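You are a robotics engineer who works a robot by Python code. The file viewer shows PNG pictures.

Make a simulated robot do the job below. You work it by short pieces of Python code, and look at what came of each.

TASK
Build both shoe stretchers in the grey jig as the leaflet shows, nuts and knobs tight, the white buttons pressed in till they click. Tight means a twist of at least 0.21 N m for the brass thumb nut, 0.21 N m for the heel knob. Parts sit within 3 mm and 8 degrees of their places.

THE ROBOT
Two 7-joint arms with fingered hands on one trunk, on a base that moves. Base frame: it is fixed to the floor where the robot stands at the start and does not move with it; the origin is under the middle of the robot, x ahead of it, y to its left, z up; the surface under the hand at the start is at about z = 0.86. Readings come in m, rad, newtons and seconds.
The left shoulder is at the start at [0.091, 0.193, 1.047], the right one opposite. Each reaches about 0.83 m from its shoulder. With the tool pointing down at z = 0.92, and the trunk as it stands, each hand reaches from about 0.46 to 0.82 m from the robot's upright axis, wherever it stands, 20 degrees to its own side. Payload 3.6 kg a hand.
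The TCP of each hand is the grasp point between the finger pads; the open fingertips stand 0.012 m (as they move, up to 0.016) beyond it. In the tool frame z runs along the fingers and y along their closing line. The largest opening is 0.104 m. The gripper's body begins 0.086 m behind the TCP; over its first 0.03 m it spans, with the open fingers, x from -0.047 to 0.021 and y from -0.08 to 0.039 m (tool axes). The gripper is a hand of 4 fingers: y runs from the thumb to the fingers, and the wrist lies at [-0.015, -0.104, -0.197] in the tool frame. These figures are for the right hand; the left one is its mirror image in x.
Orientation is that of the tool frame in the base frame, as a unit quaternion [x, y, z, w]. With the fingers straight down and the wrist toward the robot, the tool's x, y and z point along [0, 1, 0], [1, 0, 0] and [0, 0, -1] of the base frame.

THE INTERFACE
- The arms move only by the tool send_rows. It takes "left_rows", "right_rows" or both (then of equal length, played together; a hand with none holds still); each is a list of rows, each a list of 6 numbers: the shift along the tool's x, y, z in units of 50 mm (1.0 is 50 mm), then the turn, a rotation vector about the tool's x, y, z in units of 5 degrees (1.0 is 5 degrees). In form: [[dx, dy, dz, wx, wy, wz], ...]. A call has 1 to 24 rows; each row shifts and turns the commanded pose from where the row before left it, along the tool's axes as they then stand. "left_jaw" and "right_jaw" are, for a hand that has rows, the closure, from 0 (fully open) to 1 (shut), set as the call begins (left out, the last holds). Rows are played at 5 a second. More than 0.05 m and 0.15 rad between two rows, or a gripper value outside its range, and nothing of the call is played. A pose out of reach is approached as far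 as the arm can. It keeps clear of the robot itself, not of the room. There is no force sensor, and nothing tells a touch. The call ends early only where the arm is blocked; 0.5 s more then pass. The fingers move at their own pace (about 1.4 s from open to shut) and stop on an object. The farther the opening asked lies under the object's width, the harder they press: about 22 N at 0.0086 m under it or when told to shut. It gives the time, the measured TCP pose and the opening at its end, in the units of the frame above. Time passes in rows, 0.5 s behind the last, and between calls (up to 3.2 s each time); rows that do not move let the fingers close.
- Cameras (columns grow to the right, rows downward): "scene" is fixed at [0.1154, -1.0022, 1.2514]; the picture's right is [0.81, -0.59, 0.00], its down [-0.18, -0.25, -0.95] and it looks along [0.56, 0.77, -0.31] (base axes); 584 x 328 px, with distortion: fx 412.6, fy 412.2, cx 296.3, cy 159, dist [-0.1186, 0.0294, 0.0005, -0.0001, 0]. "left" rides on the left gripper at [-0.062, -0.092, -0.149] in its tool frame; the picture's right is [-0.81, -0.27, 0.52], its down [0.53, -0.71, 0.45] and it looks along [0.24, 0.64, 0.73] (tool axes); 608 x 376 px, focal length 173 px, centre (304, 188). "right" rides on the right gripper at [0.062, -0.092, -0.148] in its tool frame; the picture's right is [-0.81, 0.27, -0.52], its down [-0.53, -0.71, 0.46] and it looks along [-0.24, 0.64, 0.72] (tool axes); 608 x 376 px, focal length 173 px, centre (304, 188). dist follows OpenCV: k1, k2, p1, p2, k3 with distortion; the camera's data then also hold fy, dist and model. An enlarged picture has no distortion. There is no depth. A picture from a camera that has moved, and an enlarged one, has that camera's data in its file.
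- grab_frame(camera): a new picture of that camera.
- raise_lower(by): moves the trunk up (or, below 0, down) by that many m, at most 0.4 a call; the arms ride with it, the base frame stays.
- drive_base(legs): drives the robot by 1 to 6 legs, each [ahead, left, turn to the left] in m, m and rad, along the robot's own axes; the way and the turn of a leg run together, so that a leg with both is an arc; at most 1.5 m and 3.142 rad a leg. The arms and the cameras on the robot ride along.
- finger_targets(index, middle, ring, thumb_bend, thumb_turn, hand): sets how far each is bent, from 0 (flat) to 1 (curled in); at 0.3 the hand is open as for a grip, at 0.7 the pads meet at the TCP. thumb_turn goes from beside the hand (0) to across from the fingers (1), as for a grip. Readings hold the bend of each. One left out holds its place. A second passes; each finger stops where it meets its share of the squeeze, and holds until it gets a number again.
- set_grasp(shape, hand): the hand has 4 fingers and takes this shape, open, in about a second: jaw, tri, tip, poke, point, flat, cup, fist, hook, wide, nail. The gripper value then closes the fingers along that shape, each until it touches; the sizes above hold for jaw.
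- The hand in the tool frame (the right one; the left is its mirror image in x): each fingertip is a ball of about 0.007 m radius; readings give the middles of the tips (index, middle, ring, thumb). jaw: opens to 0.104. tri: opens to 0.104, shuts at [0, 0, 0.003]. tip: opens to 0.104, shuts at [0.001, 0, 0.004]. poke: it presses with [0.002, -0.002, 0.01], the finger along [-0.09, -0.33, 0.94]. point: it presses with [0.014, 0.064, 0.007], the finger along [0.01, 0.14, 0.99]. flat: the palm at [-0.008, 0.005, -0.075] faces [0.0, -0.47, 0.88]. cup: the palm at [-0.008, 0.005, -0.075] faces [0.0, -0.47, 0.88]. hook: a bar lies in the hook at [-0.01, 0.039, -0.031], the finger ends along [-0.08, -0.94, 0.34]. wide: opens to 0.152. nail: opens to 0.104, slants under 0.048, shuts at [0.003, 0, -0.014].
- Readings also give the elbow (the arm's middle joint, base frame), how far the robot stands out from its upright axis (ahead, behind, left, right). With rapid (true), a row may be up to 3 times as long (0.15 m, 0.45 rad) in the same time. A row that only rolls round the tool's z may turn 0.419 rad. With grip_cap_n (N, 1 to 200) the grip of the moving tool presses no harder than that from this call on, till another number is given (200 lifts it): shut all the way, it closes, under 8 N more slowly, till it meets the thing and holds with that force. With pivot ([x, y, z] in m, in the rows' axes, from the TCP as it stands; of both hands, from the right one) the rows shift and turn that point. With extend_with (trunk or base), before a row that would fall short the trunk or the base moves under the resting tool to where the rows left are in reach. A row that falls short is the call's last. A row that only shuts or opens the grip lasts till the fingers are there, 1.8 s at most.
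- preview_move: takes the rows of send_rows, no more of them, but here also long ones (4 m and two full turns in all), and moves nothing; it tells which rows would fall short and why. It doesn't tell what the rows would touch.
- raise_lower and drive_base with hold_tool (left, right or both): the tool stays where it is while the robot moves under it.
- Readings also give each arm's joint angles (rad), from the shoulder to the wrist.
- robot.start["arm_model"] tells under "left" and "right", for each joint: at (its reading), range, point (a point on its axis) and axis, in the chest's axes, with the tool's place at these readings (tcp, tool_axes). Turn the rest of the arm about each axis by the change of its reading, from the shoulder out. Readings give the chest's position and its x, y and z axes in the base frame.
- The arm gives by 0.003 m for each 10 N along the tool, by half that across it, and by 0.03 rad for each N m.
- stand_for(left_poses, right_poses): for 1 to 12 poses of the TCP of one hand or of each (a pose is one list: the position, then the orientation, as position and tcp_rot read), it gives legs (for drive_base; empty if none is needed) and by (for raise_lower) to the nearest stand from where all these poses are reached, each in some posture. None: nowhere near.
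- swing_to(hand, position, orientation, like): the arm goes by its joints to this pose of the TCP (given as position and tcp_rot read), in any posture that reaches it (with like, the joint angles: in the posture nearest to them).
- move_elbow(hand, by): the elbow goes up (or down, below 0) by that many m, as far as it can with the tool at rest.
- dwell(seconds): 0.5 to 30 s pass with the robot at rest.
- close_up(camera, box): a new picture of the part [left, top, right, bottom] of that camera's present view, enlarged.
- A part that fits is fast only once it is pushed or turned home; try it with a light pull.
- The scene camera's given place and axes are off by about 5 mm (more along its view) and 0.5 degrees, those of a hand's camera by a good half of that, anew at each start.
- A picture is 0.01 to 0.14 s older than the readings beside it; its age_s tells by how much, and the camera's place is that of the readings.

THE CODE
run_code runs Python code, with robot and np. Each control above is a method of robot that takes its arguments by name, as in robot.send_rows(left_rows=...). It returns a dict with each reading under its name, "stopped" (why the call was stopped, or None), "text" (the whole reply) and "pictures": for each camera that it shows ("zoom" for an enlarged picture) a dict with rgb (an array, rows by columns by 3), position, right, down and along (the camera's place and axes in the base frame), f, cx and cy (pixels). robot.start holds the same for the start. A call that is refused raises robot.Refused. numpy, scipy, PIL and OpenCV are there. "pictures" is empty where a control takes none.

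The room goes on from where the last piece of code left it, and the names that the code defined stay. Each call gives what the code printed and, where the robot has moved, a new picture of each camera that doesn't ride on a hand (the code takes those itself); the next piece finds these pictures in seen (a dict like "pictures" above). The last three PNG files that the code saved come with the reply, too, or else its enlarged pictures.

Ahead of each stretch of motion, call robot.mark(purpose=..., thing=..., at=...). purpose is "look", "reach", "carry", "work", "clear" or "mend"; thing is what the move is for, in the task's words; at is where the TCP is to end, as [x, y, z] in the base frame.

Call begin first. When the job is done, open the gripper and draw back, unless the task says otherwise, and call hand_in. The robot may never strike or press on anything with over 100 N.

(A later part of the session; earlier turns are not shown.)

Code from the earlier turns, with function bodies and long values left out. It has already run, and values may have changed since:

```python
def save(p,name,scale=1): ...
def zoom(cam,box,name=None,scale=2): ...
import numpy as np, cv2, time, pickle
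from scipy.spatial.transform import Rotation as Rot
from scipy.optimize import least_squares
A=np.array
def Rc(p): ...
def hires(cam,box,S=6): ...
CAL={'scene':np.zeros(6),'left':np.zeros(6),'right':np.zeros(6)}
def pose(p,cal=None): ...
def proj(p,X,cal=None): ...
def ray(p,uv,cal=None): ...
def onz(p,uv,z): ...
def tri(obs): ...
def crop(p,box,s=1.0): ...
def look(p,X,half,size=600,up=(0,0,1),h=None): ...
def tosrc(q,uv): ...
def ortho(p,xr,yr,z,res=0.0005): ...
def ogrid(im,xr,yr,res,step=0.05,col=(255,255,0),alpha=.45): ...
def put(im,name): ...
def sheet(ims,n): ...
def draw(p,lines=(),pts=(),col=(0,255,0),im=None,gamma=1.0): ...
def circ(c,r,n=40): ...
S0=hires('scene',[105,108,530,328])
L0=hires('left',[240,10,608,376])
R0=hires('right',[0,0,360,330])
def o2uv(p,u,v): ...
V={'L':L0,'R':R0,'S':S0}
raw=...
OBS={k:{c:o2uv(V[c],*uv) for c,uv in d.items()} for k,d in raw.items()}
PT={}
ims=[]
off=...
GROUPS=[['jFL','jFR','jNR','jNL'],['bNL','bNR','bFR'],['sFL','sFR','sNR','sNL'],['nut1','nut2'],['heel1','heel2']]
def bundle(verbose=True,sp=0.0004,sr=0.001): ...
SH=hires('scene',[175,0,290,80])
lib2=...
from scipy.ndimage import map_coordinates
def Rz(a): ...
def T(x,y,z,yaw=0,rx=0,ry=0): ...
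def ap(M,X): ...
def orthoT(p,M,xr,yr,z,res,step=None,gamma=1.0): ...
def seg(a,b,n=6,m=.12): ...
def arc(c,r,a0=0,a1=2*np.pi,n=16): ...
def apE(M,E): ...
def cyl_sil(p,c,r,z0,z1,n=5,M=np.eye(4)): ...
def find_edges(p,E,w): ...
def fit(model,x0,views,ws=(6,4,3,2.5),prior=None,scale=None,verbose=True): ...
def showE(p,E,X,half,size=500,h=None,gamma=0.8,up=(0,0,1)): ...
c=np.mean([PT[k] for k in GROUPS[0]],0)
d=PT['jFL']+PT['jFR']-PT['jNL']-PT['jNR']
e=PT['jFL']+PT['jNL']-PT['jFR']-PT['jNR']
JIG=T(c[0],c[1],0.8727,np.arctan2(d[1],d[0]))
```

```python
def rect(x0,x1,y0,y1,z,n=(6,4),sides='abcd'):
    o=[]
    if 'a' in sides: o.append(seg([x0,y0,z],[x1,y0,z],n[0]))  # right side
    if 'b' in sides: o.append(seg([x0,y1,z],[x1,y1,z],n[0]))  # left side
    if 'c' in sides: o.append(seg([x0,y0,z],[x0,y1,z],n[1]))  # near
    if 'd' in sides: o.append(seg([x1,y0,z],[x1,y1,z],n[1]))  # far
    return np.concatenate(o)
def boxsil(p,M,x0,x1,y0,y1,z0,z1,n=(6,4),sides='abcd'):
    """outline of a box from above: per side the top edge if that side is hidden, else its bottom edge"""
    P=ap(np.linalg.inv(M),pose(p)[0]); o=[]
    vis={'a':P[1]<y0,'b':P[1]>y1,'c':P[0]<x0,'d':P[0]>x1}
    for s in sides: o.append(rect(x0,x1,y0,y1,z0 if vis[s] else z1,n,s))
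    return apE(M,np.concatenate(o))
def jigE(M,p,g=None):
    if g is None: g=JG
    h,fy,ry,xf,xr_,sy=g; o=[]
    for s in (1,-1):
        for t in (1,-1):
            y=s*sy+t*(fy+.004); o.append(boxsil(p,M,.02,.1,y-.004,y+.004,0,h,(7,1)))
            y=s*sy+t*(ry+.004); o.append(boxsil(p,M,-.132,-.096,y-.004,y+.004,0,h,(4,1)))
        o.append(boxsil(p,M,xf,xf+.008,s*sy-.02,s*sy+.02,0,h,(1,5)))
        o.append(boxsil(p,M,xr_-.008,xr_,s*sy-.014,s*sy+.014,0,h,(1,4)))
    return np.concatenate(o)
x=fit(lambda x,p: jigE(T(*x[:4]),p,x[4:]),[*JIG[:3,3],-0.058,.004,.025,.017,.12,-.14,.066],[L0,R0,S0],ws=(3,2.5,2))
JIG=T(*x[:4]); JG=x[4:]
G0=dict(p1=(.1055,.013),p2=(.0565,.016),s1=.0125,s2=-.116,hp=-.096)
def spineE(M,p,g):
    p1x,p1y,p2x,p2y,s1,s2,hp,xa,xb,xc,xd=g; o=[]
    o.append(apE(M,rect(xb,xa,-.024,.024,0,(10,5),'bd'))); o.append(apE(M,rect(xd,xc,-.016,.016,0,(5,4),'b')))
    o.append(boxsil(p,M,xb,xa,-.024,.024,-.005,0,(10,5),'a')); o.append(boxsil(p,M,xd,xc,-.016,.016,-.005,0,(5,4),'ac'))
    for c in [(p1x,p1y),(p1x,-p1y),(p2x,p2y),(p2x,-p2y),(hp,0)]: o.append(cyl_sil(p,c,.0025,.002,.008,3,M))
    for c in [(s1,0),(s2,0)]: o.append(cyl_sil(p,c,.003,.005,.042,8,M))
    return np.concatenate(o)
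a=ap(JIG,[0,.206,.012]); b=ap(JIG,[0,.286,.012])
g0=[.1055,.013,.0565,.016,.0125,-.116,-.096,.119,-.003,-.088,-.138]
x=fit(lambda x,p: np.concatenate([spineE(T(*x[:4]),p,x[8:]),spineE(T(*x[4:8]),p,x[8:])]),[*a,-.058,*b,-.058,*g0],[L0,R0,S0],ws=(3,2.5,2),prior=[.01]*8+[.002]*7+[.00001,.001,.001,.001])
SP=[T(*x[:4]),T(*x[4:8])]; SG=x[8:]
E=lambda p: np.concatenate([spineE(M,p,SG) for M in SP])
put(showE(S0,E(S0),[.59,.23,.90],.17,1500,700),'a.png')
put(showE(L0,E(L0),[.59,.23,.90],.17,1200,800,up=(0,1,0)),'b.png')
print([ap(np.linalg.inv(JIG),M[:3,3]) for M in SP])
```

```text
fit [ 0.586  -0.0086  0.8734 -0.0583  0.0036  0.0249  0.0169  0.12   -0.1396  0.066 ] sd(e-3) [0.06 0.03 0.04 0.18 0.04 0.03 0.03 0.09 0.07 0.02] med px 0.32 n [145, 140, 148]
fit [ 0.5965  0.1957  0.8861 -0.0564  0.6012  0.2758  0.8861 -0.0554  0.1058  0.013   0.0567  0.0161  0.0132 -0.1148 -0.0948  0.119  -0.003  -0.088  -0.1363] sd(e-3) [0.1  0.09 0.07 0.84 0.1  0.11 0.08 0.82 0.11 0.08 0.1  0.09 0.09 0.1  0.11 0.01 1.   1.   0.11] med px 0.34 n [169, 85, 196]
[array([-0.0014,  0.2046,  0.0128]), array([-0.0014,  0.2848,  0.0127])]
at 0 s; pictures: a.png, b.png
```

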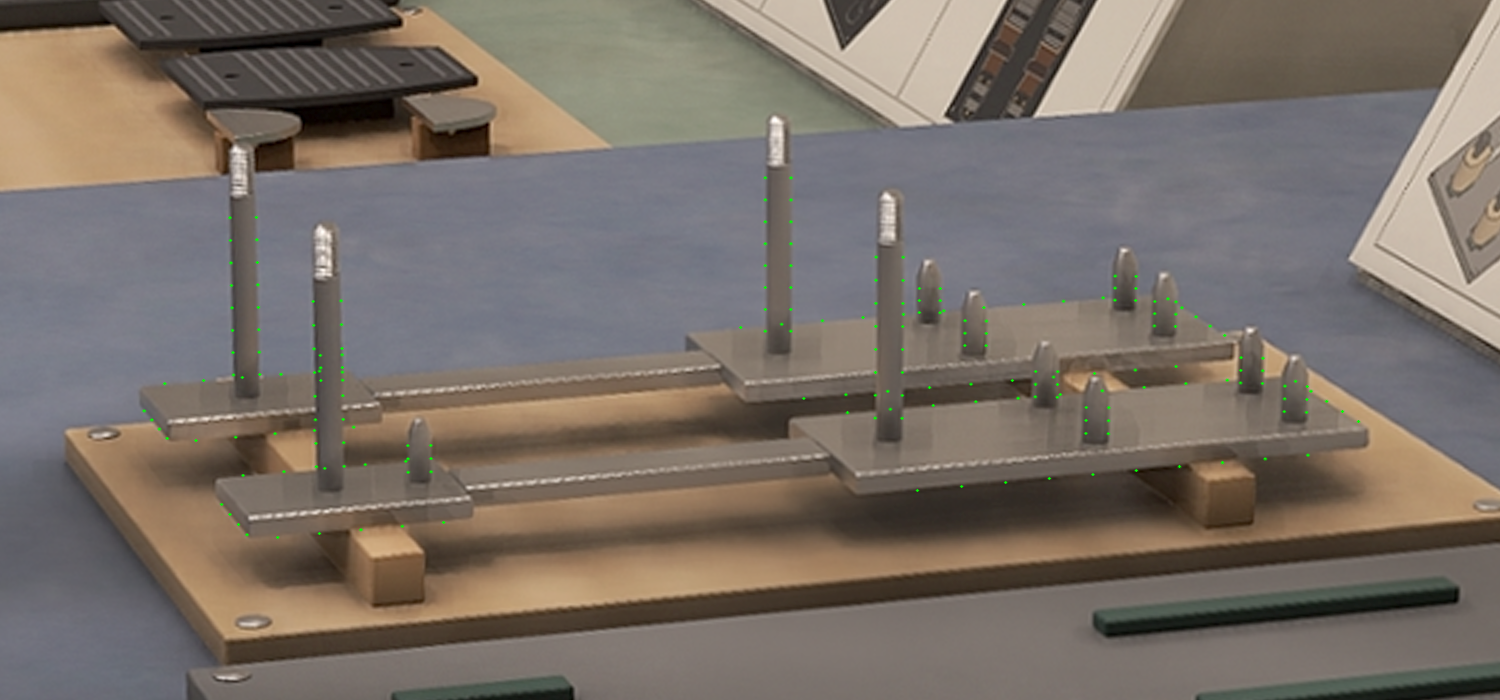

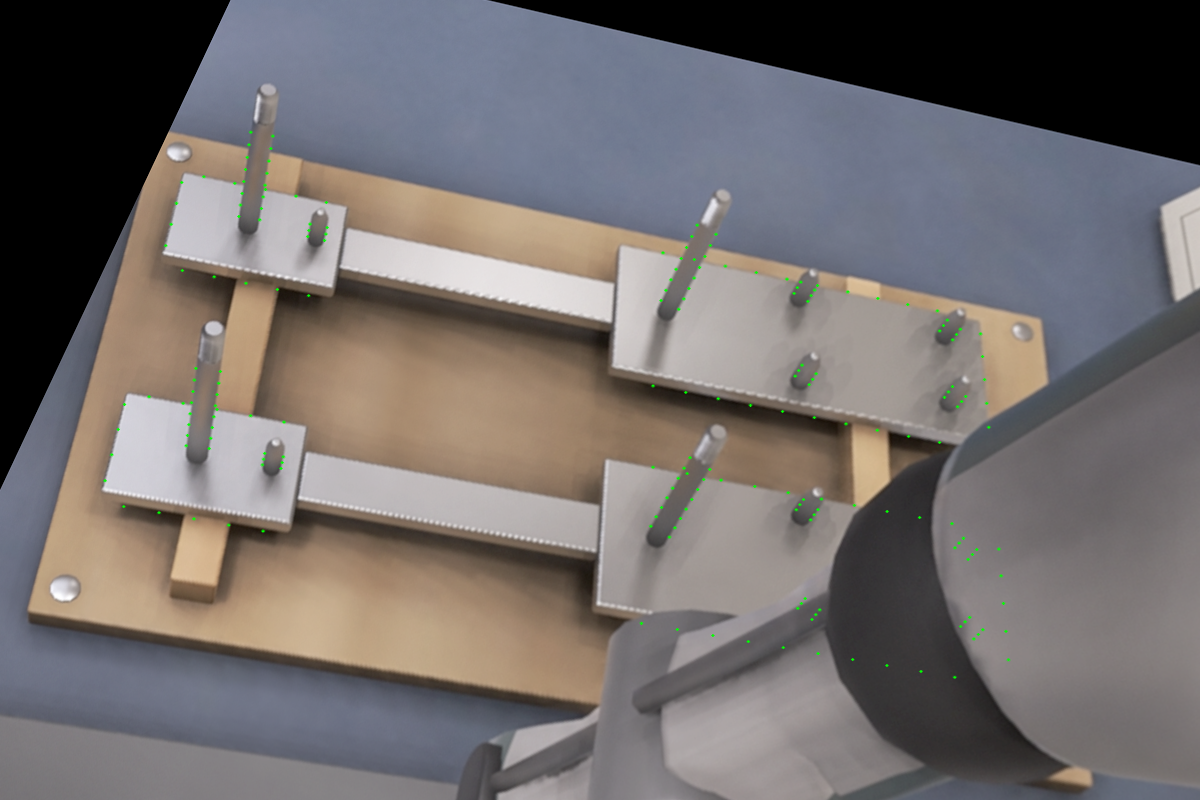

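```python
def spineE(M,p,g=None):
    if g is None: g=SG
    p1x,p1y,p2x,p2y,s1,s2,hp,xa,xb,xc,xd,wf,wh,th,wb,zb=g; o=[]
    o.append(boxsil(p,M,xb,xa,-wf,wf,-th,0,(12,6),'abd')); o.append(boxsil(p,M,xd,xc,-wh,wh,-th,0,(6,6),'abc'))
    o.append(boxsil(p,M,xc+.005,xb-.015,-wb,wb,-th,zb,(8,6),'ab'))
    for c in [(p1x,p1y),(p1x,-p1y),(p2x,p2y),(p2x,-p2y),(hp,0)]: o.append(cyl_sil(p,c,.0027,.002,.008,3,M))
    for c in [(s1,0),(s2,0)]: o.append(cyl_sil(p,c,.003,.005,.042,8,M))
    return np.concatenate(o)
x0=[*SP[0][:3,3],-.057,*SP[1][:3,3],-.057,*SG[:11],.024,.016,.004,.008,0]; x0[2]-=.0007; x0[6]-=.0007
x=fit(lambda x,p: np.concatenate([spineE(T(*x[:4]),p,x[8:]),spineE(T(*x[4:8]),p,x[8:])]),x0,[L0,R0,S0],ws=(3,2.5,2),prior=[.01]*8+[.002]*7+[.00001]+[.001]*8)
SP=[T(*x[:4]),T(*x[4:8])]; SG=x[8:]
# heights of studs and pins from the scene view
ims=[]
for c in [(SG[4],0),(SG[5],0),(SG[2],-SG[3]),(SG[6],0)]:
    X=ap(SP[0],[*c,.03]); q=look(S0,X,.012,200,h=620)
    im=q['rgb'].copy()
    for z in range(0,66,5):
        u=proj(q,ap(SP[0],[*c,z/1000])); cv2.line(im,(int(u[0])+30,int(u[1])),(int(u[0])+45,int(u[1])),(0,255,0),1); cv2.putText(im,str(z),(int(u[0])+48,int(u[1])+4),0,.4,(0,255,0),1)
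    ims.append(im)
put(sheet(ims,4),'a.png')
I4=np.eye(4)
put(sheet([orthoT(p,I4,(.58,.70),(-.40,-.20),z,0.00027,0.02) for z in (.8595,.893) for p in (L0,R0)],2),'b.png')
put(sheet([look(p,[.64,-.30,.875],.095,740,h=400) for p in (L0,R0,S0)]+[look(p,[.95,-.20,.875],.095,740,h=400) for p in (L0,R0,S0)],2),'c.png')
```

```text
fit [ 0.5966  0.1961  0.8861 -0.0562  0.6012  0.2761  0.8859 -0.0568  0.1055  0.0129  0.0564  0.0165  0.0133 -0.1148 -0.095   0.119  -0.003  -0.088  -0.1363
  0.0235  0.0155  0.0048  0.0074  0.    ] sd(e-3) [0.09 0.06 0.07 0.45 0.09 0.06 0.08 0.48 0.11 0.14 0.09 0.08 0.09 0.09 0.12 0.01 1.   1.   0.1  0.07 0.06 0.09 0.07 0.1 ] med px 0.24 n [216, 114, 246]
at 0 s; pictures: a.png, b.png, c.png
```

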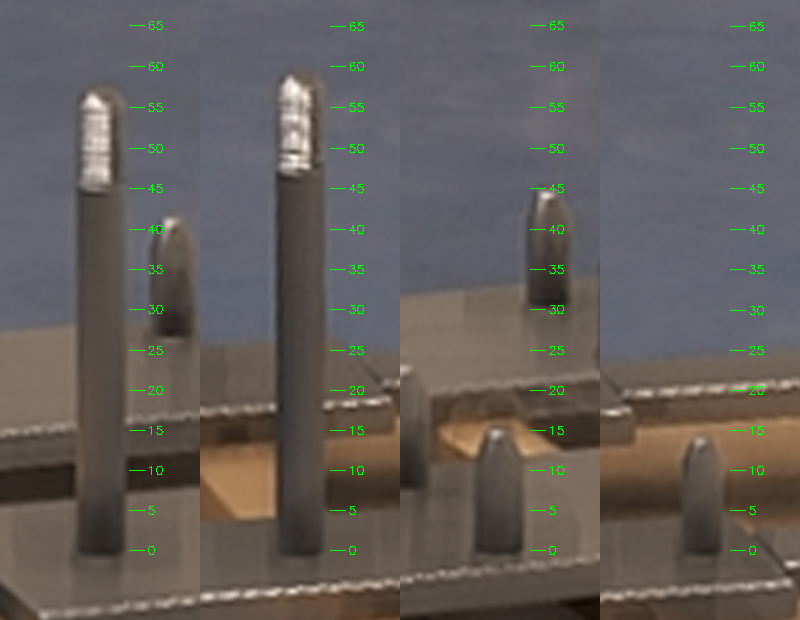

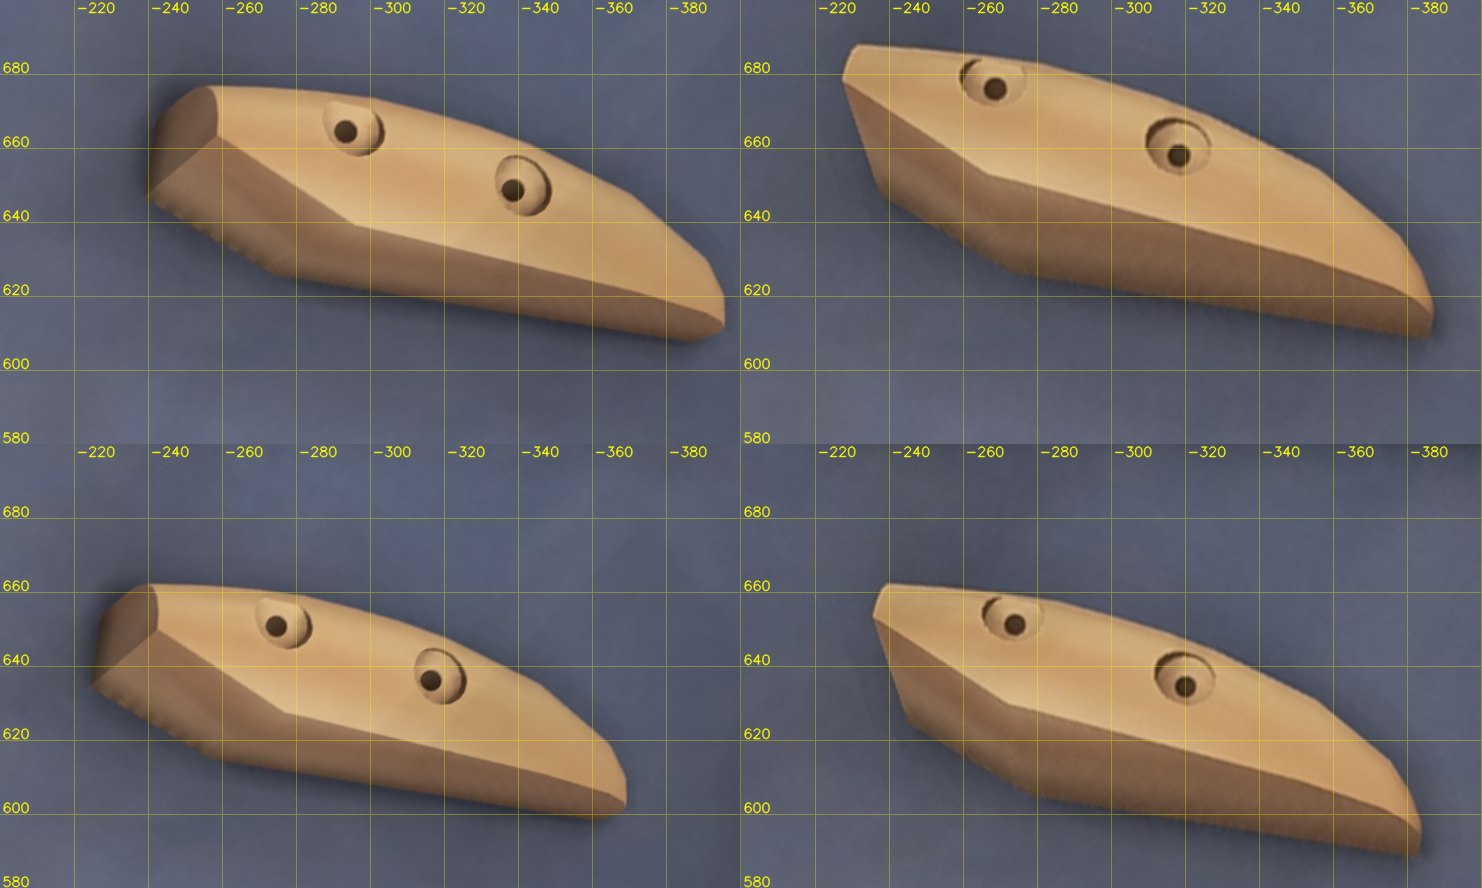

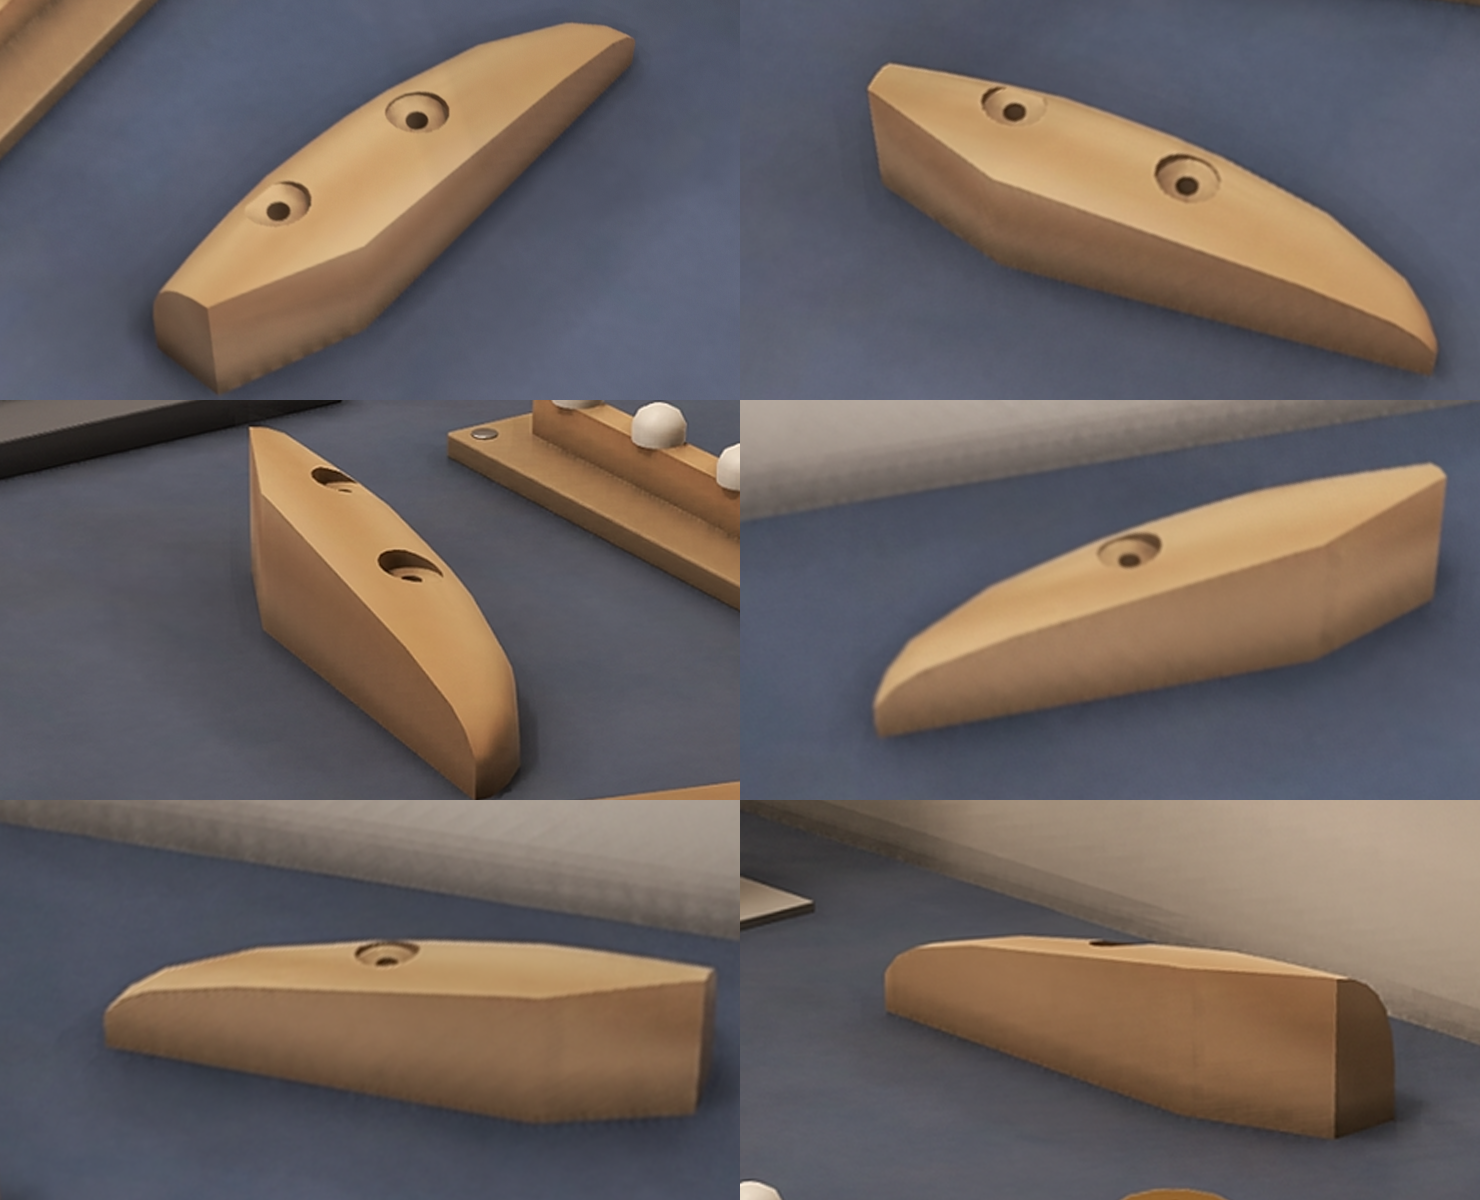

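```python
q=[look(p,[.64,-.30,.875],.095,740,h=400) for p in (L0,R0,S0)]
pts={'rt':[(208,307),(128,90),(249,27)],'rb':[(220,393),(142,186),None],'kt':[(365,245),(252,180),(261,93)],'kb':[(362,331),(260,262),(265,230)],'h1':[(278.5,211.5),(275.5,112),None],'h2':[(416.5,120.5),(446.5,186),(412,178)],'tb':[None,(694,377),(476,397)]}
HP={}
for k,l_ in pts.items():
    HP[k],e=tri([(a,u) for a,u in zip(q,l_) if u]); print(k,HP[k],e)
d=HP['tb']-HP['kt']; yaw=np.arctan2(d[1],d[0]); print(np.degrees(yaw))
M=T(*HP['kt'][:2],.8595,yaw)
for k in HP: print(k,ap(np.linalg.inv(M),HP[k])*1000)
# leaflet plane: triangulate the corners of the from-above picture
LL=[look(p,[.83,.05,.92],.075,500,h=600) for p in (L0,R0,S0)]
put(sheet(LL,3),'a.png')
```

```text
rt [ 0.646  -0.2381  0.9025] [0.1726 0.0686 0.1281]
rb [ 0.6456 -0.2383  0.8619] [0.4037 0.4037]
kt [ 0.625  -0.2732  0.8998] [0.2619 0.2495 0.1524]
kb [ 0.626  -0.273   0.8608] [0.285  0.3764 0.0931]
h1 [ 0.6506 -0.2743  0.8938] [0.1289 0.1289]
h2 [ 0.6382 -0.3197  0.8881] [0.107  0.2175 0.3219]
tb [ 0.6065 -0.3863  0.8627] [0.1823 0.1823]
-99.27059150928554
rt [-38.0043  15.0533  43.004 ]
rb [-37.7655  14.6798   2.429 ]
kt [-0.      0.     40.2563]
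kb [-0.4106  0.9347  1.3059]
h1 [-3.0468 25.3926 34.251 ]
h2 [43.7279 20.4579 28.5738]
tb [114.6168   0.       3.2102]
at 0 s; pictures: a.png
```

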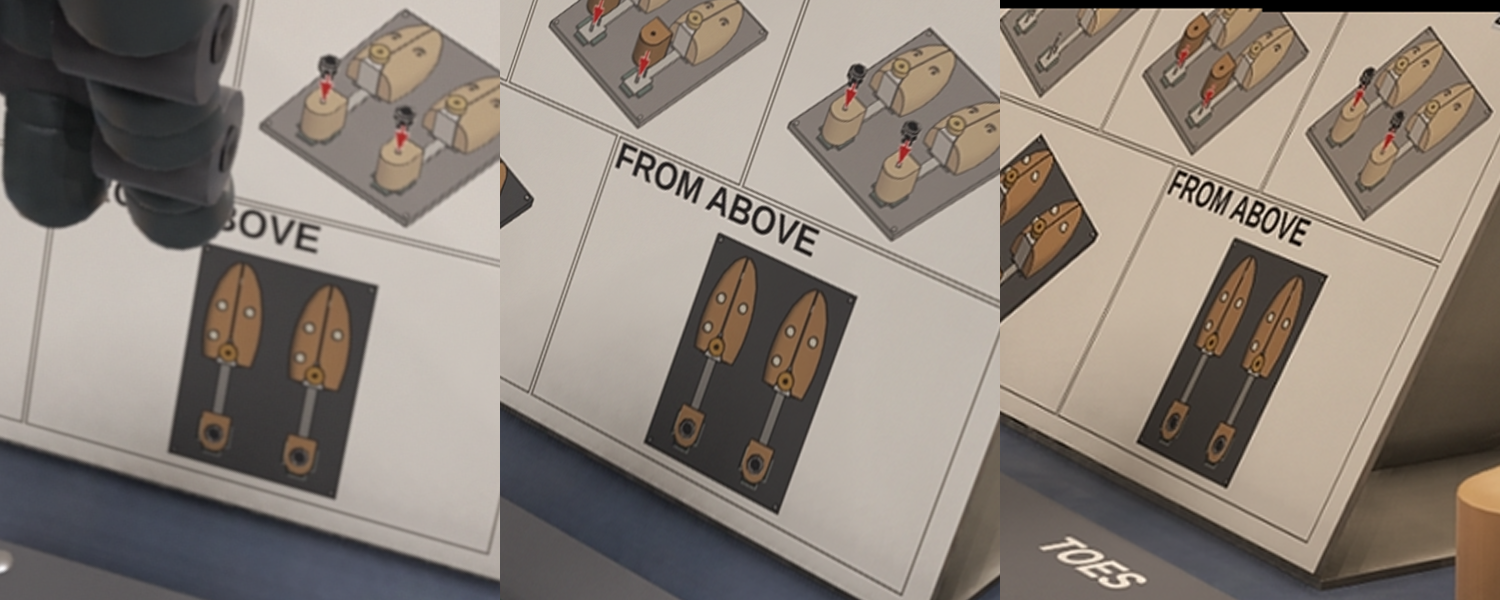

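```python
cs={'FL':[(205,243),(219,233),(233,238)],'FR':[(378,285),(357,296),(328,275)],'NR':[(335,498),(278,514),(228,488)],'NL':[(168,453),(143,443),(136,444)]}
LC={}
for k,l_ in cs.items():
    LC[k],e=tri(list(zip(LL,l_))); print(k,LC[k],e)
ex=(LC['FL']+LC['FR']-LC['NL']-LC['NR'])/2; ey=(LC['FL']+LC['NL']-LC['FR']-LC['NR'])/2
print(np.linalg.norm(ex),np.linalg.norm(ey),np.linalg.norm(ex)/np.linalg.norm(ey),330/260,np.dot(ex,ey)/np.linalg.norm(ex)/np.linalg.norm(ey))
LEAF=np.eye(4); s=np.linalg.norm(ex)/.33
LEAF[:3,0]=ex/.33; LEAF[:3,1]=ey/.26; n=np.cross(ex,ey); LEAF[:3,2]=n/np.linalg.norm(n)*s; LEAF[:3,3]=np.mean(list(LC.values()),0)
put(sheet([orthoT(p,LEAF,(-.175,.175),(-.14,.14),0,0.00038,0.02,gamma=.7) for p in (L0,R0)],2),'a.png')
```

```text
FL [0.8343 0.0652 0.9356] [0.1715 0.0931 0.2317]
FR [0.8317 0.0119 0.9356] [0.0494 0.0561 0.0325]
NR [0.7979 0.0142 0.8757] [0.1119 0.1251 0.0296]
NL [0.8007 0.0683 0.8755] [0.2235 0.2743 0.1333]
0.06885513227561287 0.05373231950296091 1.2814472353425692 1.2692307692307692 -0.015272641213505541
at 0 s; pictures: a.png
```

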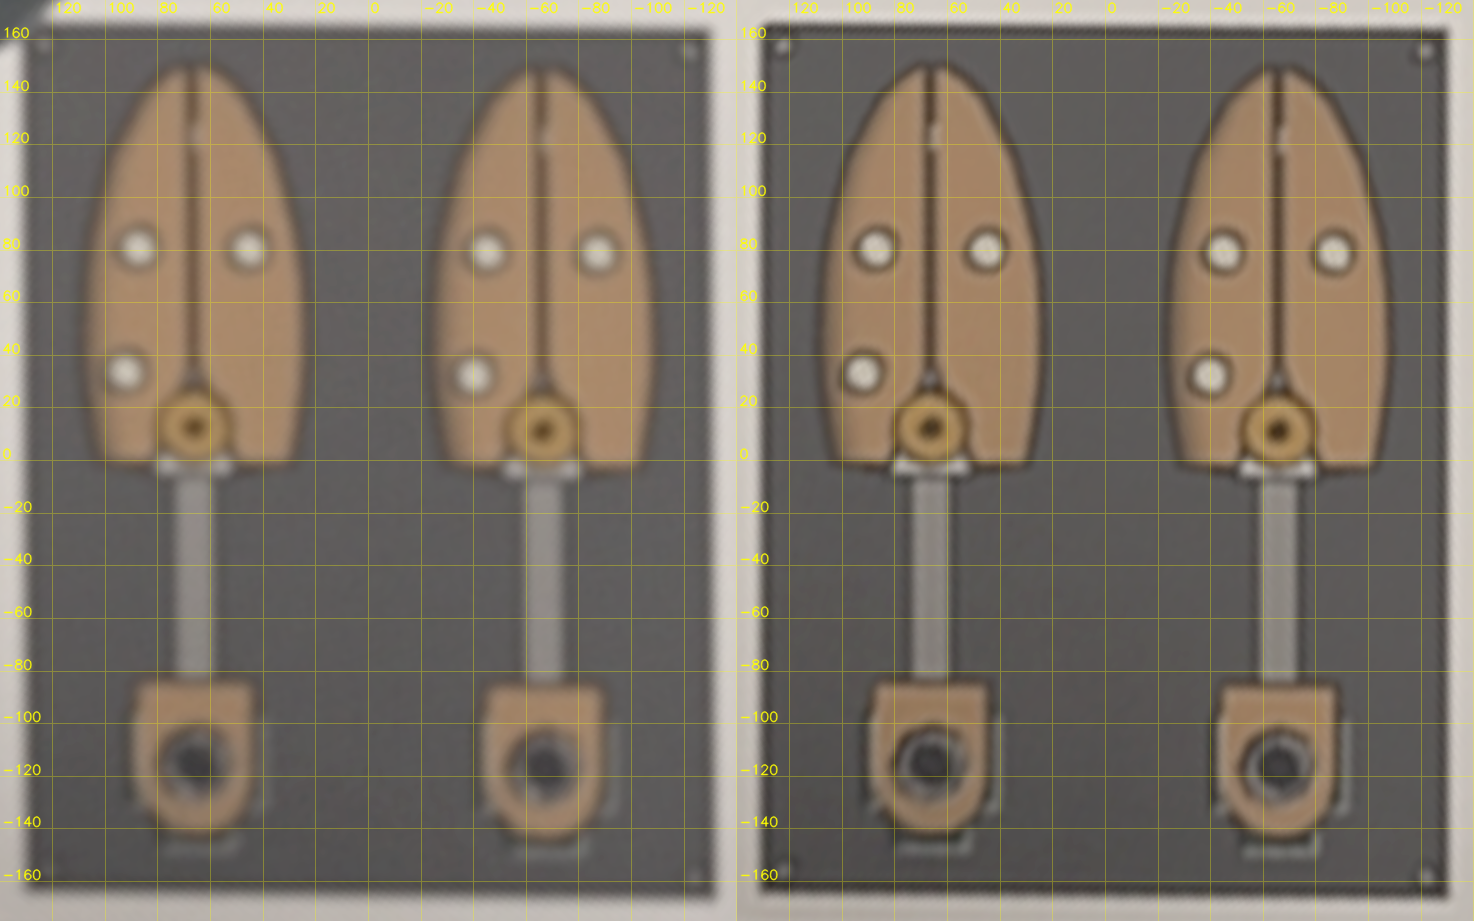

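```python
ZT=0.8613
Sx=hires('scene',[0,0,200,328],S=3); put(draw(Sx,gamma=.7),'a.png')
Rx=hires('right',[0,180,400,376],S=3); put(draw(Rx,gamma=.7),'b.png')
xr=(0.78,1.08); yr=(-0.68,-0.05); res=0.00042
put(np.concatenate([orthoT(p,I4,xr,yr,ZT,res,0.02) for p in (L0,S0)],0),'c.png')
def quat(yaw,tilt=0,roll=0):
    """yaw 0: tool y along +x; tilt>0: tool z leans toward tool +y; roll about tool y"""
    R0_=A([[0,1,0],[1,0,0],[0,0,-1.]])
    return Rot.from_matrix(Rz(np.radians(yaw))@R0_@Rot.from_euler('x',-tilt,degrees=True).as_matrix()@Rot.from_euler('y',roll,degrees=True).as_matrix())
for nm,P in {'D':[[.95,-.2,.89],0],'heel2':[[.91,-.526,.89],0],'knob':[[.92,-.44,.89],0],'btn':[[.75,-.43,.89],0],'nut2':[[.85,-.317,.87],0]}.items():
    o=robot.stand_for(right_poses=[list(P[0])+list(quat(P[1]).as_quat())]); print(nm,o['text'])
```

```text
D legs: [[0.3, 0.0, 0.0]]
by: 0.0
heel2 legs: [[0.3, -0.15, 0.0]]
by: 0.0
knob legs: [[0.3, -0.075, 0.0]]
by: 0.0
btn legs: [[0.15, 0.0, 0.0]]
by: 0.0
nut2 legs: [[0.225, 0.0, 0.0]]
by: 0.0
at 0 s; pictures: scene, a.png, b.png, c.png
```

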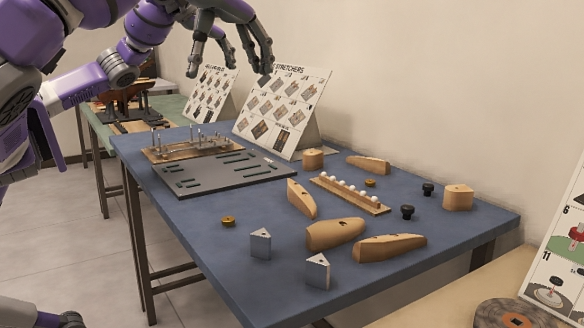

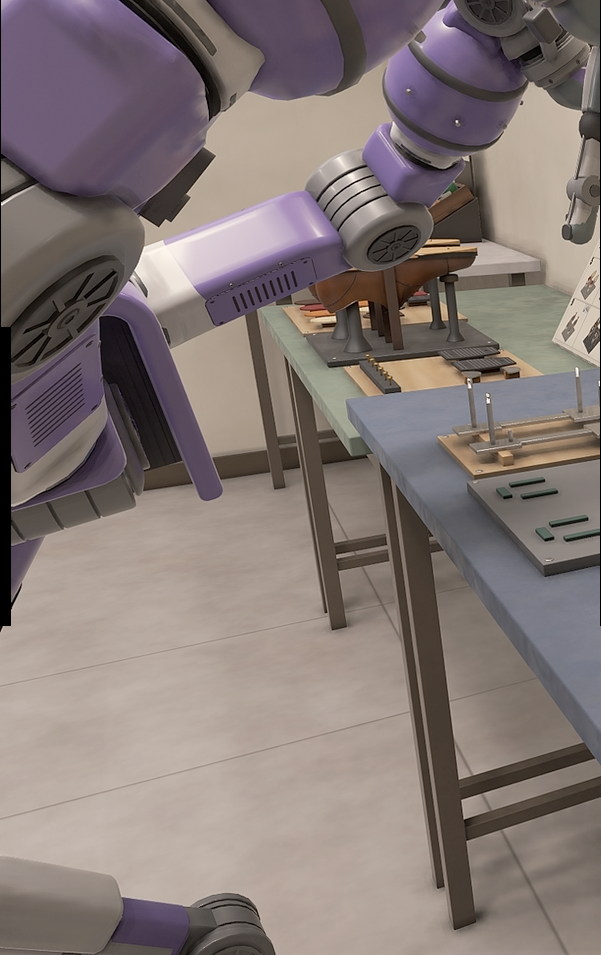

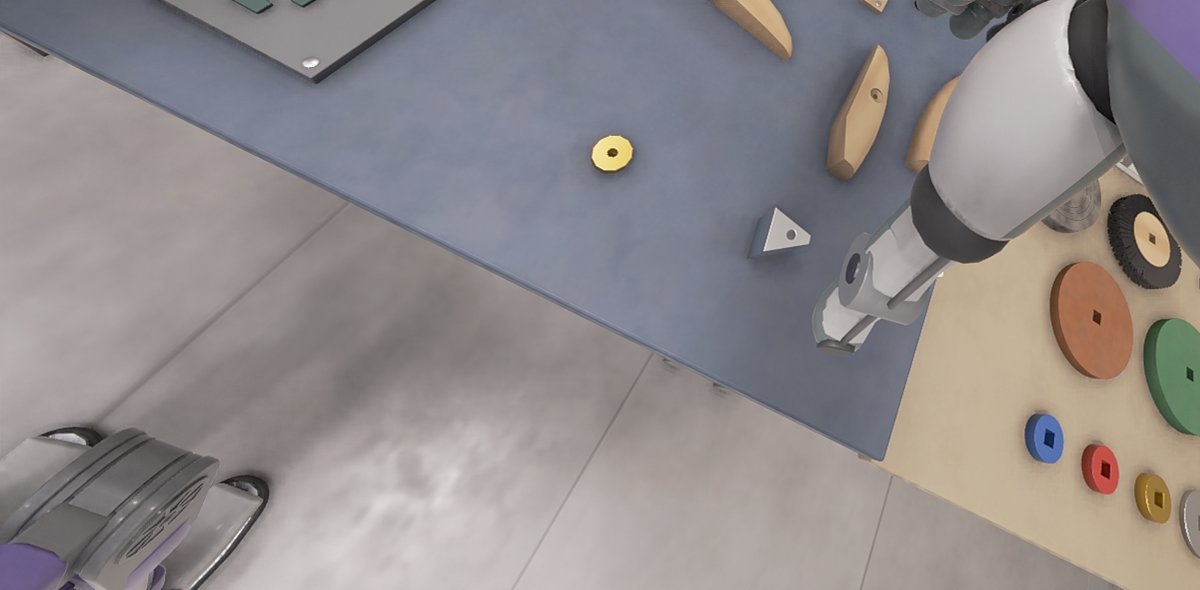

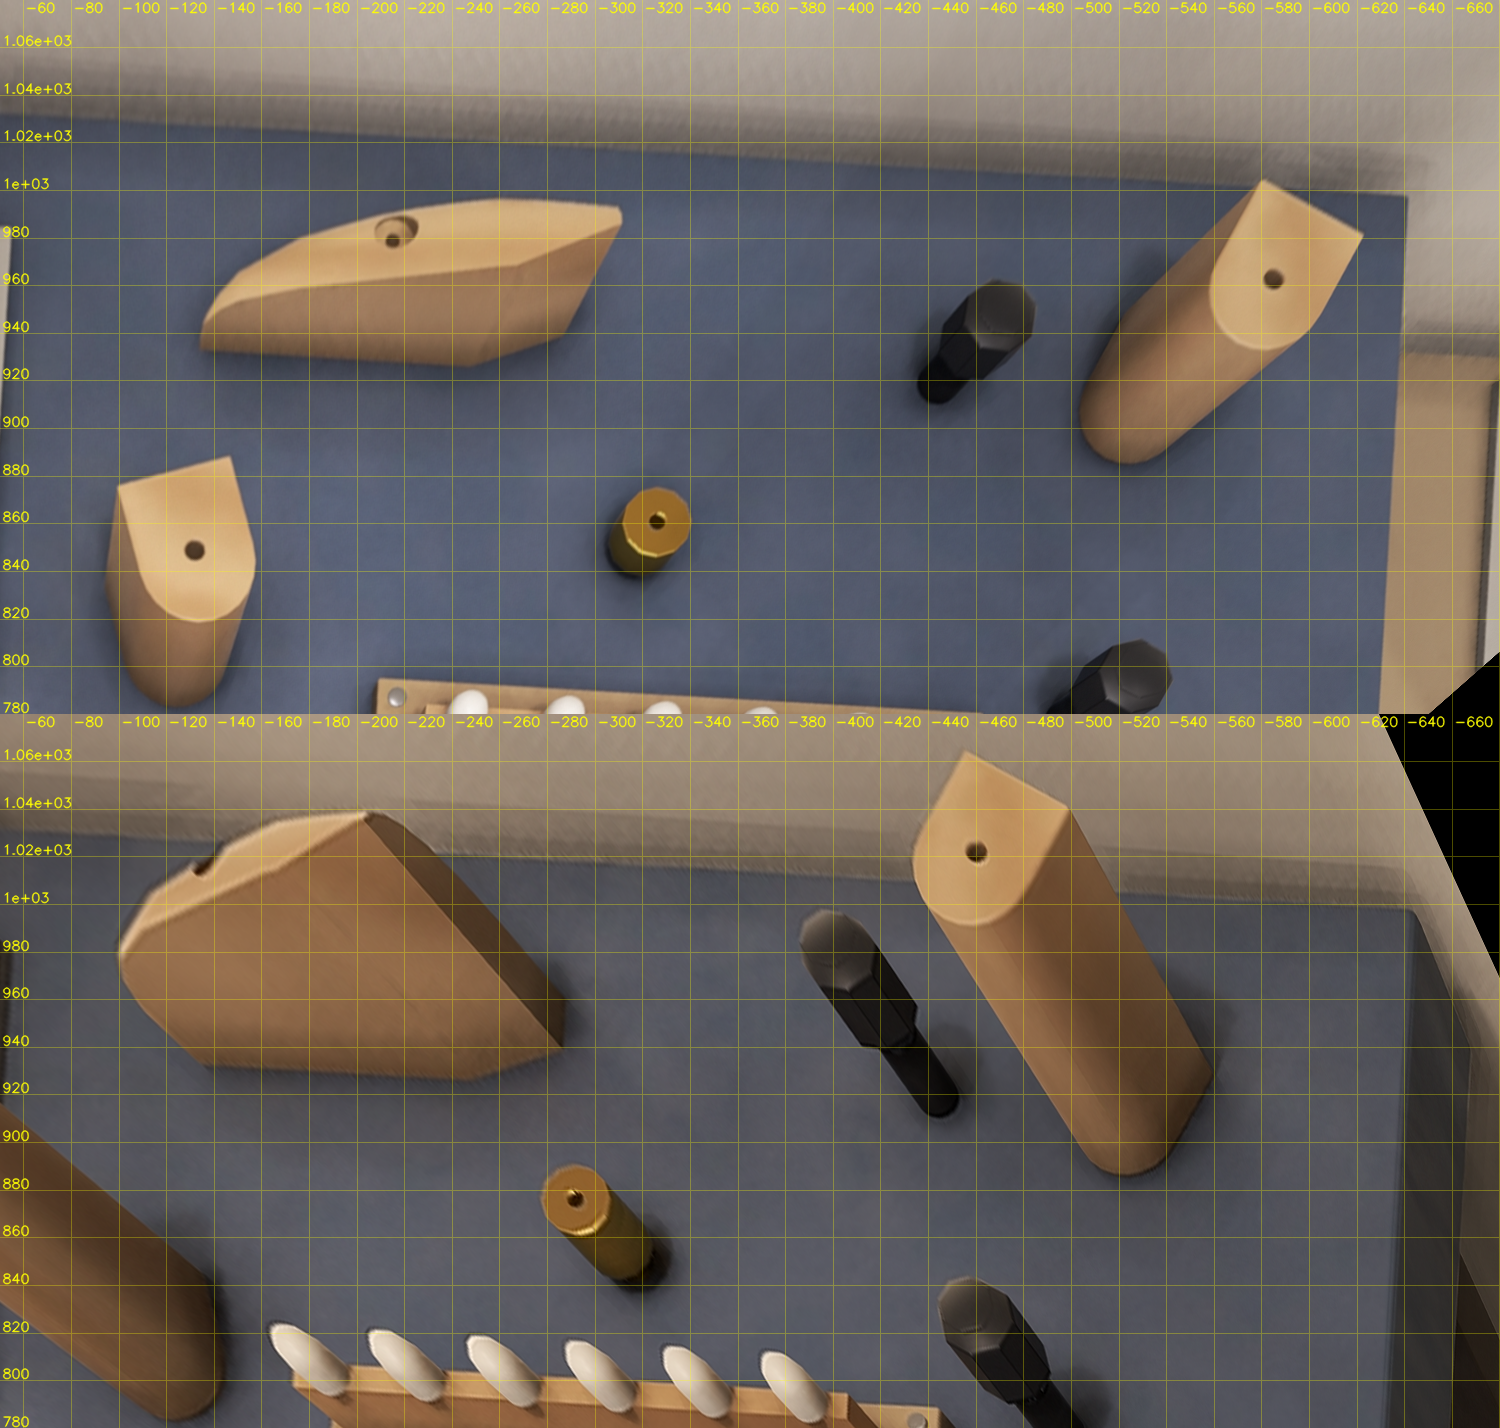

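```python
lib3=r'''
AM=robot.start['arm_model']
ST=dict(robot.start)
def chestT(s=None):
    s=s or ST; M=np.eye(4); M[:3,:3]=A(s['chest axes']).T; M[:3,3]=s['chest position']; return M
def _rod(a,t):
    K=A([[0,-a[2],a[1]],[a[2],0,-a[0]],[-a[1],a[0],0]]); return np.eye(3)+np.sin(t)*K+(1-np.cos(t))*K@K
_AX={h:A(AM[h]['axis'])/np.linalg.norm(AM[h]['axis'],axis=1)[:,None] for h in AM}; _PT={h:A(AM[h]['point']) for h in AM}
def fk(h,q,C=None,full=False):
    m=AM[h]; C=chestT() if C is None else C; R=C[:3,:3].copy(); t=C[:3,3].copy(); ps=[]; ax=[]
    for i in range(7):
        a=_AX[h][i]; p=_PT[h][i]; ps.append(R@p+t); ax.append(R@a)
        Ri=_rod(a,q[i]-m['at'][i]); t=t+R@(p-Ri@p); R=R@Ri
    M=np.eye(4); M[:3,:3]=R@A(m['tool_axes']).T; M[:3,3]=R@A(m['tcp'])+t
    return (M,A(ps),A(ax)) if full else M
def ik(h,M,q0,C=None,it=60,null=0.05):
    q=A(q0,float).copy(); rg=A(AM[h]['range']); mid=rg.mean(1); hw=(rg[:,1]-rg[:,0])/2
    for k in range(it):
        F,ps,ax=fk(h,q,C,True); e=np.concatenate([M[:3,3]-F[:3,3],0.3*Rot.from_matrix(M[:3,:3]@F[:3,:3].T).as_rotvec()])
        J=np.concatenate([np.cross(ax,F[:3,3]-ps),0.3*ax],1).T
        Jp=J.T@np.linalg.inv(J@J.T+1e-4*np.eye(6)); dq=Jp@e
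        if k<it-10: dq+=(np.eye(7)-Jp@J)@(-null*6*((q-mid)/hw)**5)
        dq*=min(1,0.3/np.abs(dq).max()); q=np.clip(q+dq,rg[:,0],rg[:,1])
        if np.linalg.norm(e)<1e-4 and np.abs(dq).max()<2e-3: break
    return q,np.linalg.norm(e),np.minimum(q-rg[:,0],rg[:,1]-q).min(),ps
def TP(pos,yaw,tilt=0,roll=0):
    M=np.eye(4); M[:3,:3]=quat(yaw,tilt,roll).as_matrix(); M[:3,3]=pos; return M
def tcp(h,s=None):
    s=s or ST; M=np.eye(4); M[:3,:3]=Rot.from_quat(s[h+'_tcp_rot']).as_matrix(); M[:3,3]=s[h+'_position']; return M
def row(M0,M1):
    D=np.linalg.inv(M0)@M1; return list(D[:3,3]/0.05)+list(np.degrees(Rot.from_matrix(D[:3,:3]).as_rotvec())/5)
def ypr(M):
    R=M[:3,:3]@A([[0,1,0],[1,0,0],[0,0,-1.]]).T; a=Rot.from_matrix(R).as_euler('ZYX',degrees=True); return A([a[0],-a[1],a[2]])
inv=np.linalg.inv
'''
open('lib3.py','w').write(lib3); exec(lib3)
for h in ('left','right'):
    F,ps,ax=fk(h,ST[h+'_joint angles'],full=True); print(F[:3,3],ST[h+'_position'],ps[3],ST[h+'_elbow'],ps[5],ypr(tcp(h)))
print(ypr(TP([0,0,0],30,10,5)))
for uv in [(220,497),(207,500),(150,310),(272,940)]:
    P,d=ray(Sx,uv); print([ (P+d*(y-P[1])/d[1]).round(3) for y in (-.1,0,.1)])
def scan(h,pos,base=(0,0,0),dz=0,tilt=0):
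    C=T(base[0],base[1],dz,base[2])@chestT(robot.start); out={}
    q0,*_=ik(h,TP(pos,0,tilt),robot.start[h+'_joint angles'],C,150)
    for sg in (1,-1):
        q=q0
        for y in range(0,181,15):
            q,e,m,ps=ik(h,TP(pos,sg*y,tilt),q,C); out[sg*y]=(e,m,ps[3][2])
    return ' '.join(('%d:%.1f'%(y,out[y][1]) if out[y][0]<.002 else '-') for y in sorted(out))
for b in [(0,0,0),(.1,0,0),(.16,0,0),(.16,.1,0)]:
  print(b)
  for nm,pos in {'toeL':[.645,.06,.91],'toeR':[.635,-.09,.91],'heelL':[.475,.064,.94],'heelR':[.467,-.068,.94]}.items():
    for h in ('right','left'): print(' ',nm,h,scan(h,pos,b))
```

```text
[0.5811 0.0116 1.1492] [0.5818, 0.0116, 1.1475] [0.3877 0.2141 1.1453] [0.3879, 0.215, 1.1436] [0.4769 0.0263 1.3466] [ 0. -0.  0.]
[ 0.4181 -0.4018  1.184 ] [0.4188, -0.4023, 1.1826] [ 0.0912 -0.4654  1.2024] [0.0906, -0.4637, 1.2003] [ 0.3137 -0.4168  1.3812] [-0.0001 -0.081  -0.081 ]
[30. 10.  5.]
[array([ 0.188, -0.1  ,  0.973]), array([0.196, 0.   , 0.942]), array([0.204, 0.1  , 0.911])]
[array([ 0.18 , -0.1  ,  0.972]), array([0.187, 0.   , 0.941]), array([0.194, 0.1  , 0.91 ])]
[array([ 0.167, -0.1  ,  1.113]), array([0.173, 0.   , 1.098]), array([0.178, 0.1  , 1.082])]
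[array([ 0.168, -0.1  ,  0.585]), array([0.173, 0.   , 0.511]), array([0.179, 0.1  , 0.437])]
(0, 0, 0)
  toeL right - - - - - - - - - - - - - - - - - - - - - - - - -
  toeL left - - - - - -105:0.3 -90:0.5 -75:0.6 -60:0.7 -45:0.8 -30:0.7 -15:0.7 0:0.5 15:0.4 30:0.4 45:0.3 60:0.2 75:0.1 90:0.0 - - - - - -
  toeR right - - - - - - - - - - - - - 15:0.0 30:0.1 45:0.1 60:0.0 - - - - - - - -
  toeR left - - - - - - -90:0.4 -75:0.5 -60:0.5 -45:0.6 -30:0.6 -15:0.5 0:0.5 15:0.4 30:0.3 45:0.1 - - - - - - - - -
  heelL right - - - - - - - - - - - - - - - - - - - - - - - - -
  heelL left -180:0.0 -165:0.1 -150:0.2 -135:0.3 -120:0.4 -105:0.5 -90:0.6 -75:0.6 -60:0.4 -45:0.4 -30:0.3 -15:0.3 0:0.3 15:0.3 30:0.2 45:0.2 60:0.1 75:0.1 90:0.1 105:0.0 - - - - -
  heelR right - - - - - - - - - - - - 0:0.1 15:0.2 30:0.2 45:0.3 60:0.3 75:0.3 90:0.3 105:0.2 120:0.1 135:0.0 - - -
  heelR left -180:0.0 -165:0.1 -150:0.2 -135:0.4 -120:0.5 -105:0.6 -90:0.7 -75:0.7 -60:0.6 -45:0.5 -30:0.5 -15:0.5 0:0.3 15:0.3 30:0.2 45:0.2 60:0.1 75:0.1 90:0.1 105:0.0 - - - - -
(0.1, 0, 0)
  toeL right - - - - - - - - - - - - - - - - - - - - - - - - -
  toeL left - - -150:0.1 -135:0.2 -120:0.3 -105:0.5 -90:0.6 -75:0.7 -60:0.7 -45:0.6 -30:0.5 -15:0.5 0:0.4 15:0.3 30:0.3 45:0.2 60:0.2 75:0.1 90:0.1 105:0.1 120:0.0 - - - -
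  toeR right - - - - - - - - - - - -15:0.0 0:0.1 15:0.2 30:0.2 45:0.3 60:0.3 75:0.2 90:0.2 105:0.1 120:0.0 - - - -
  toeR left - - -150:0.1 -135:0.3 -120:0.4 -105:0.6 -90:0.7 -75:0.7 -60:0.7 -45:0.7 -30:0.6 -15:0.5 0:0.4 15:0.3 30:0.3 45:0.2 60:0.1 75:0.1 - - - - - - -
  heelL right - - - - - - - - - - - - - - - - - - - - - - - - -
  heelL left -180:0.1 -165:0.2 -150:0.3 -135:0.4 -120:0.5 -105:0.4 -90:0.3 -75:0.2 -60:0.1 -45:0.0 - - - 15:0.0 30:0.1 45:0.2 60:0.1 75:0.0 - - - - - - -
  heelR right - - - - - - - - - - - - - - - - 60:0.0 75:0.1 90:0.2 105:0.3 120:0.3 135:0.2 150:0.1 165:0.0 -
  heelR left -180:0.2 -165:0.3 -150:0.4 -135:0.5 -120:0.6 -105:0.5 -90:0.4 -75:0.3 -60:0.2 -45:0.2 -30:0.2 -15:0.2 0:0.3 15:0.2 30:0.2 45:0.2 60:0.1 75:0.0 - - - - - - -
(0.16, 0, 0)
  toeL right - - - - - - - - - - - - - - - - - - - - - - - - -
  toeL left -180:0.0 -165:0.1 -150:0.2 -135:0.3 -120:0.4 -105:0.5 -90:0.7 -75:0.6 -60:0.5 -45:0.4 -30:0.3 -15:0.3 0:0.3 15:0.3 30:0.2 45:0.2 60:0.2 75:0.2 90:0.1 105:0.0 - - - - -
  toeR right - - - - - - - - - - - -15:0.0 0:0.1 15:0.2 30:0.3 45:0.3 60:0.4 75:0.3 90:0.3 105:0.2 120:0.1 135:0.1 - - -
  toeR left -180:0.0 -165:0.1 -150:0.3 -135:0.4 -120:0.5 -105:0.6 -90:0.7 -75:0.7 -60:0.6 -45:0.5 -30:0.5 -15:0.5 0:0.4 15:0.3 30:0.2 45:0.2 60:0.2 75:0.1 90:0.1 105:0.0 - - - - -
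  heelL right - - - - - - - - - - - - - - - - - - - - - - - - -
  heelL left -180:0.2 -165:0.3 -150:0.4 -135:0.3 -120:0.2 -105:0.1 -90:0.1 - - - - - - - - 45:0.0 - - - - - - - - -
  heelR right - - - - - - - - - - - - - - - - - - 90:0.0 105:0.1 120:0.2 135:0.3 150:0.2 165:0.1 -
  heelR left -180:0.3 -165:0.4 -150:0.5 -135:0.5 -120:0.4 -105:0.3 -90:0.2 -75:0.1 -60:0.1 -45:0.0 -30:0.0 -15:0.1 0:0.2 15:0.2 30:0.2 45:0.1 60:0.0 - - - - - - - -
(0.16, 0.1, 0)
  toeL right - - - - - - - - - - - - - 15:0.1 30:0.1 45:0.2 60:0.2 75:0.2 90:0.2 105:0.1 120:0.0 - - - -
  toeL left -180:0.0 -165:0.1 -150:0.2 -135:0.4 -120:0.5 -105:0.6 -90:0.7 -75:0.7 -60:0.6 -45:0.5 -30:0.4 -15:0.4 0:0.4 15:0.3 30:0.2 45:0.2 60:0.2 75:0.1 90:0.1 105:0.0 - - - - -
  toeR right - - - - - - - - -60:0.1 -45:0.2 -30:0.2 -15:0.2 0:0.2 15:0.2 30:0.3 45:0.4 60:0.5 75:0.6 90:0.5 105:0.4 120:0.3 135:0.3 150:0.2 165:0.1 180:0.0
  toeR left - - -150:0.0 -135:0.2 -120:0.3 -105:0.4 -90:0.4 -75:0.5 -60:0.5 -45:0.5 -30:0.4 -15:0.3 0:0.2 15:0.1 30:0.1 - - - - - - - - - -
  heelL right - - - - - - - - - - - - - - - - - - 90:0.1 105:0.2 120:0.2 135:0.2 150:0.1 - -
  heelL left -180:0.3 -165:0.4 -150:0.4 -135:0.5 -120:0.4 -105:0.3 -90:0.2 -75:0.1 -60:0.0 - - -15:0.0 0:0.1 15:0.2 30:0.2 45:0.1 60:0.0 - - - - - - - -
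  heelR right - - - - - - - - - - - - - - - - - - 90:0.1 105:0.2 120:0.2 135:0.3 150:0.3 165:0.3 180:0.3
  heelR left -180:0.2 -165:0.3 -150:0.3 -135:0.4 -120:0.5 -105:0.5 -90:0.4 -75:0.4 -60:0.3 -45:0.3 -30:0.3 -15:0.2 0:0.2 15:0.1 30:0.0 - - - - - - - - - -
at 0 s; pictures: none, as the robot has not moved
```

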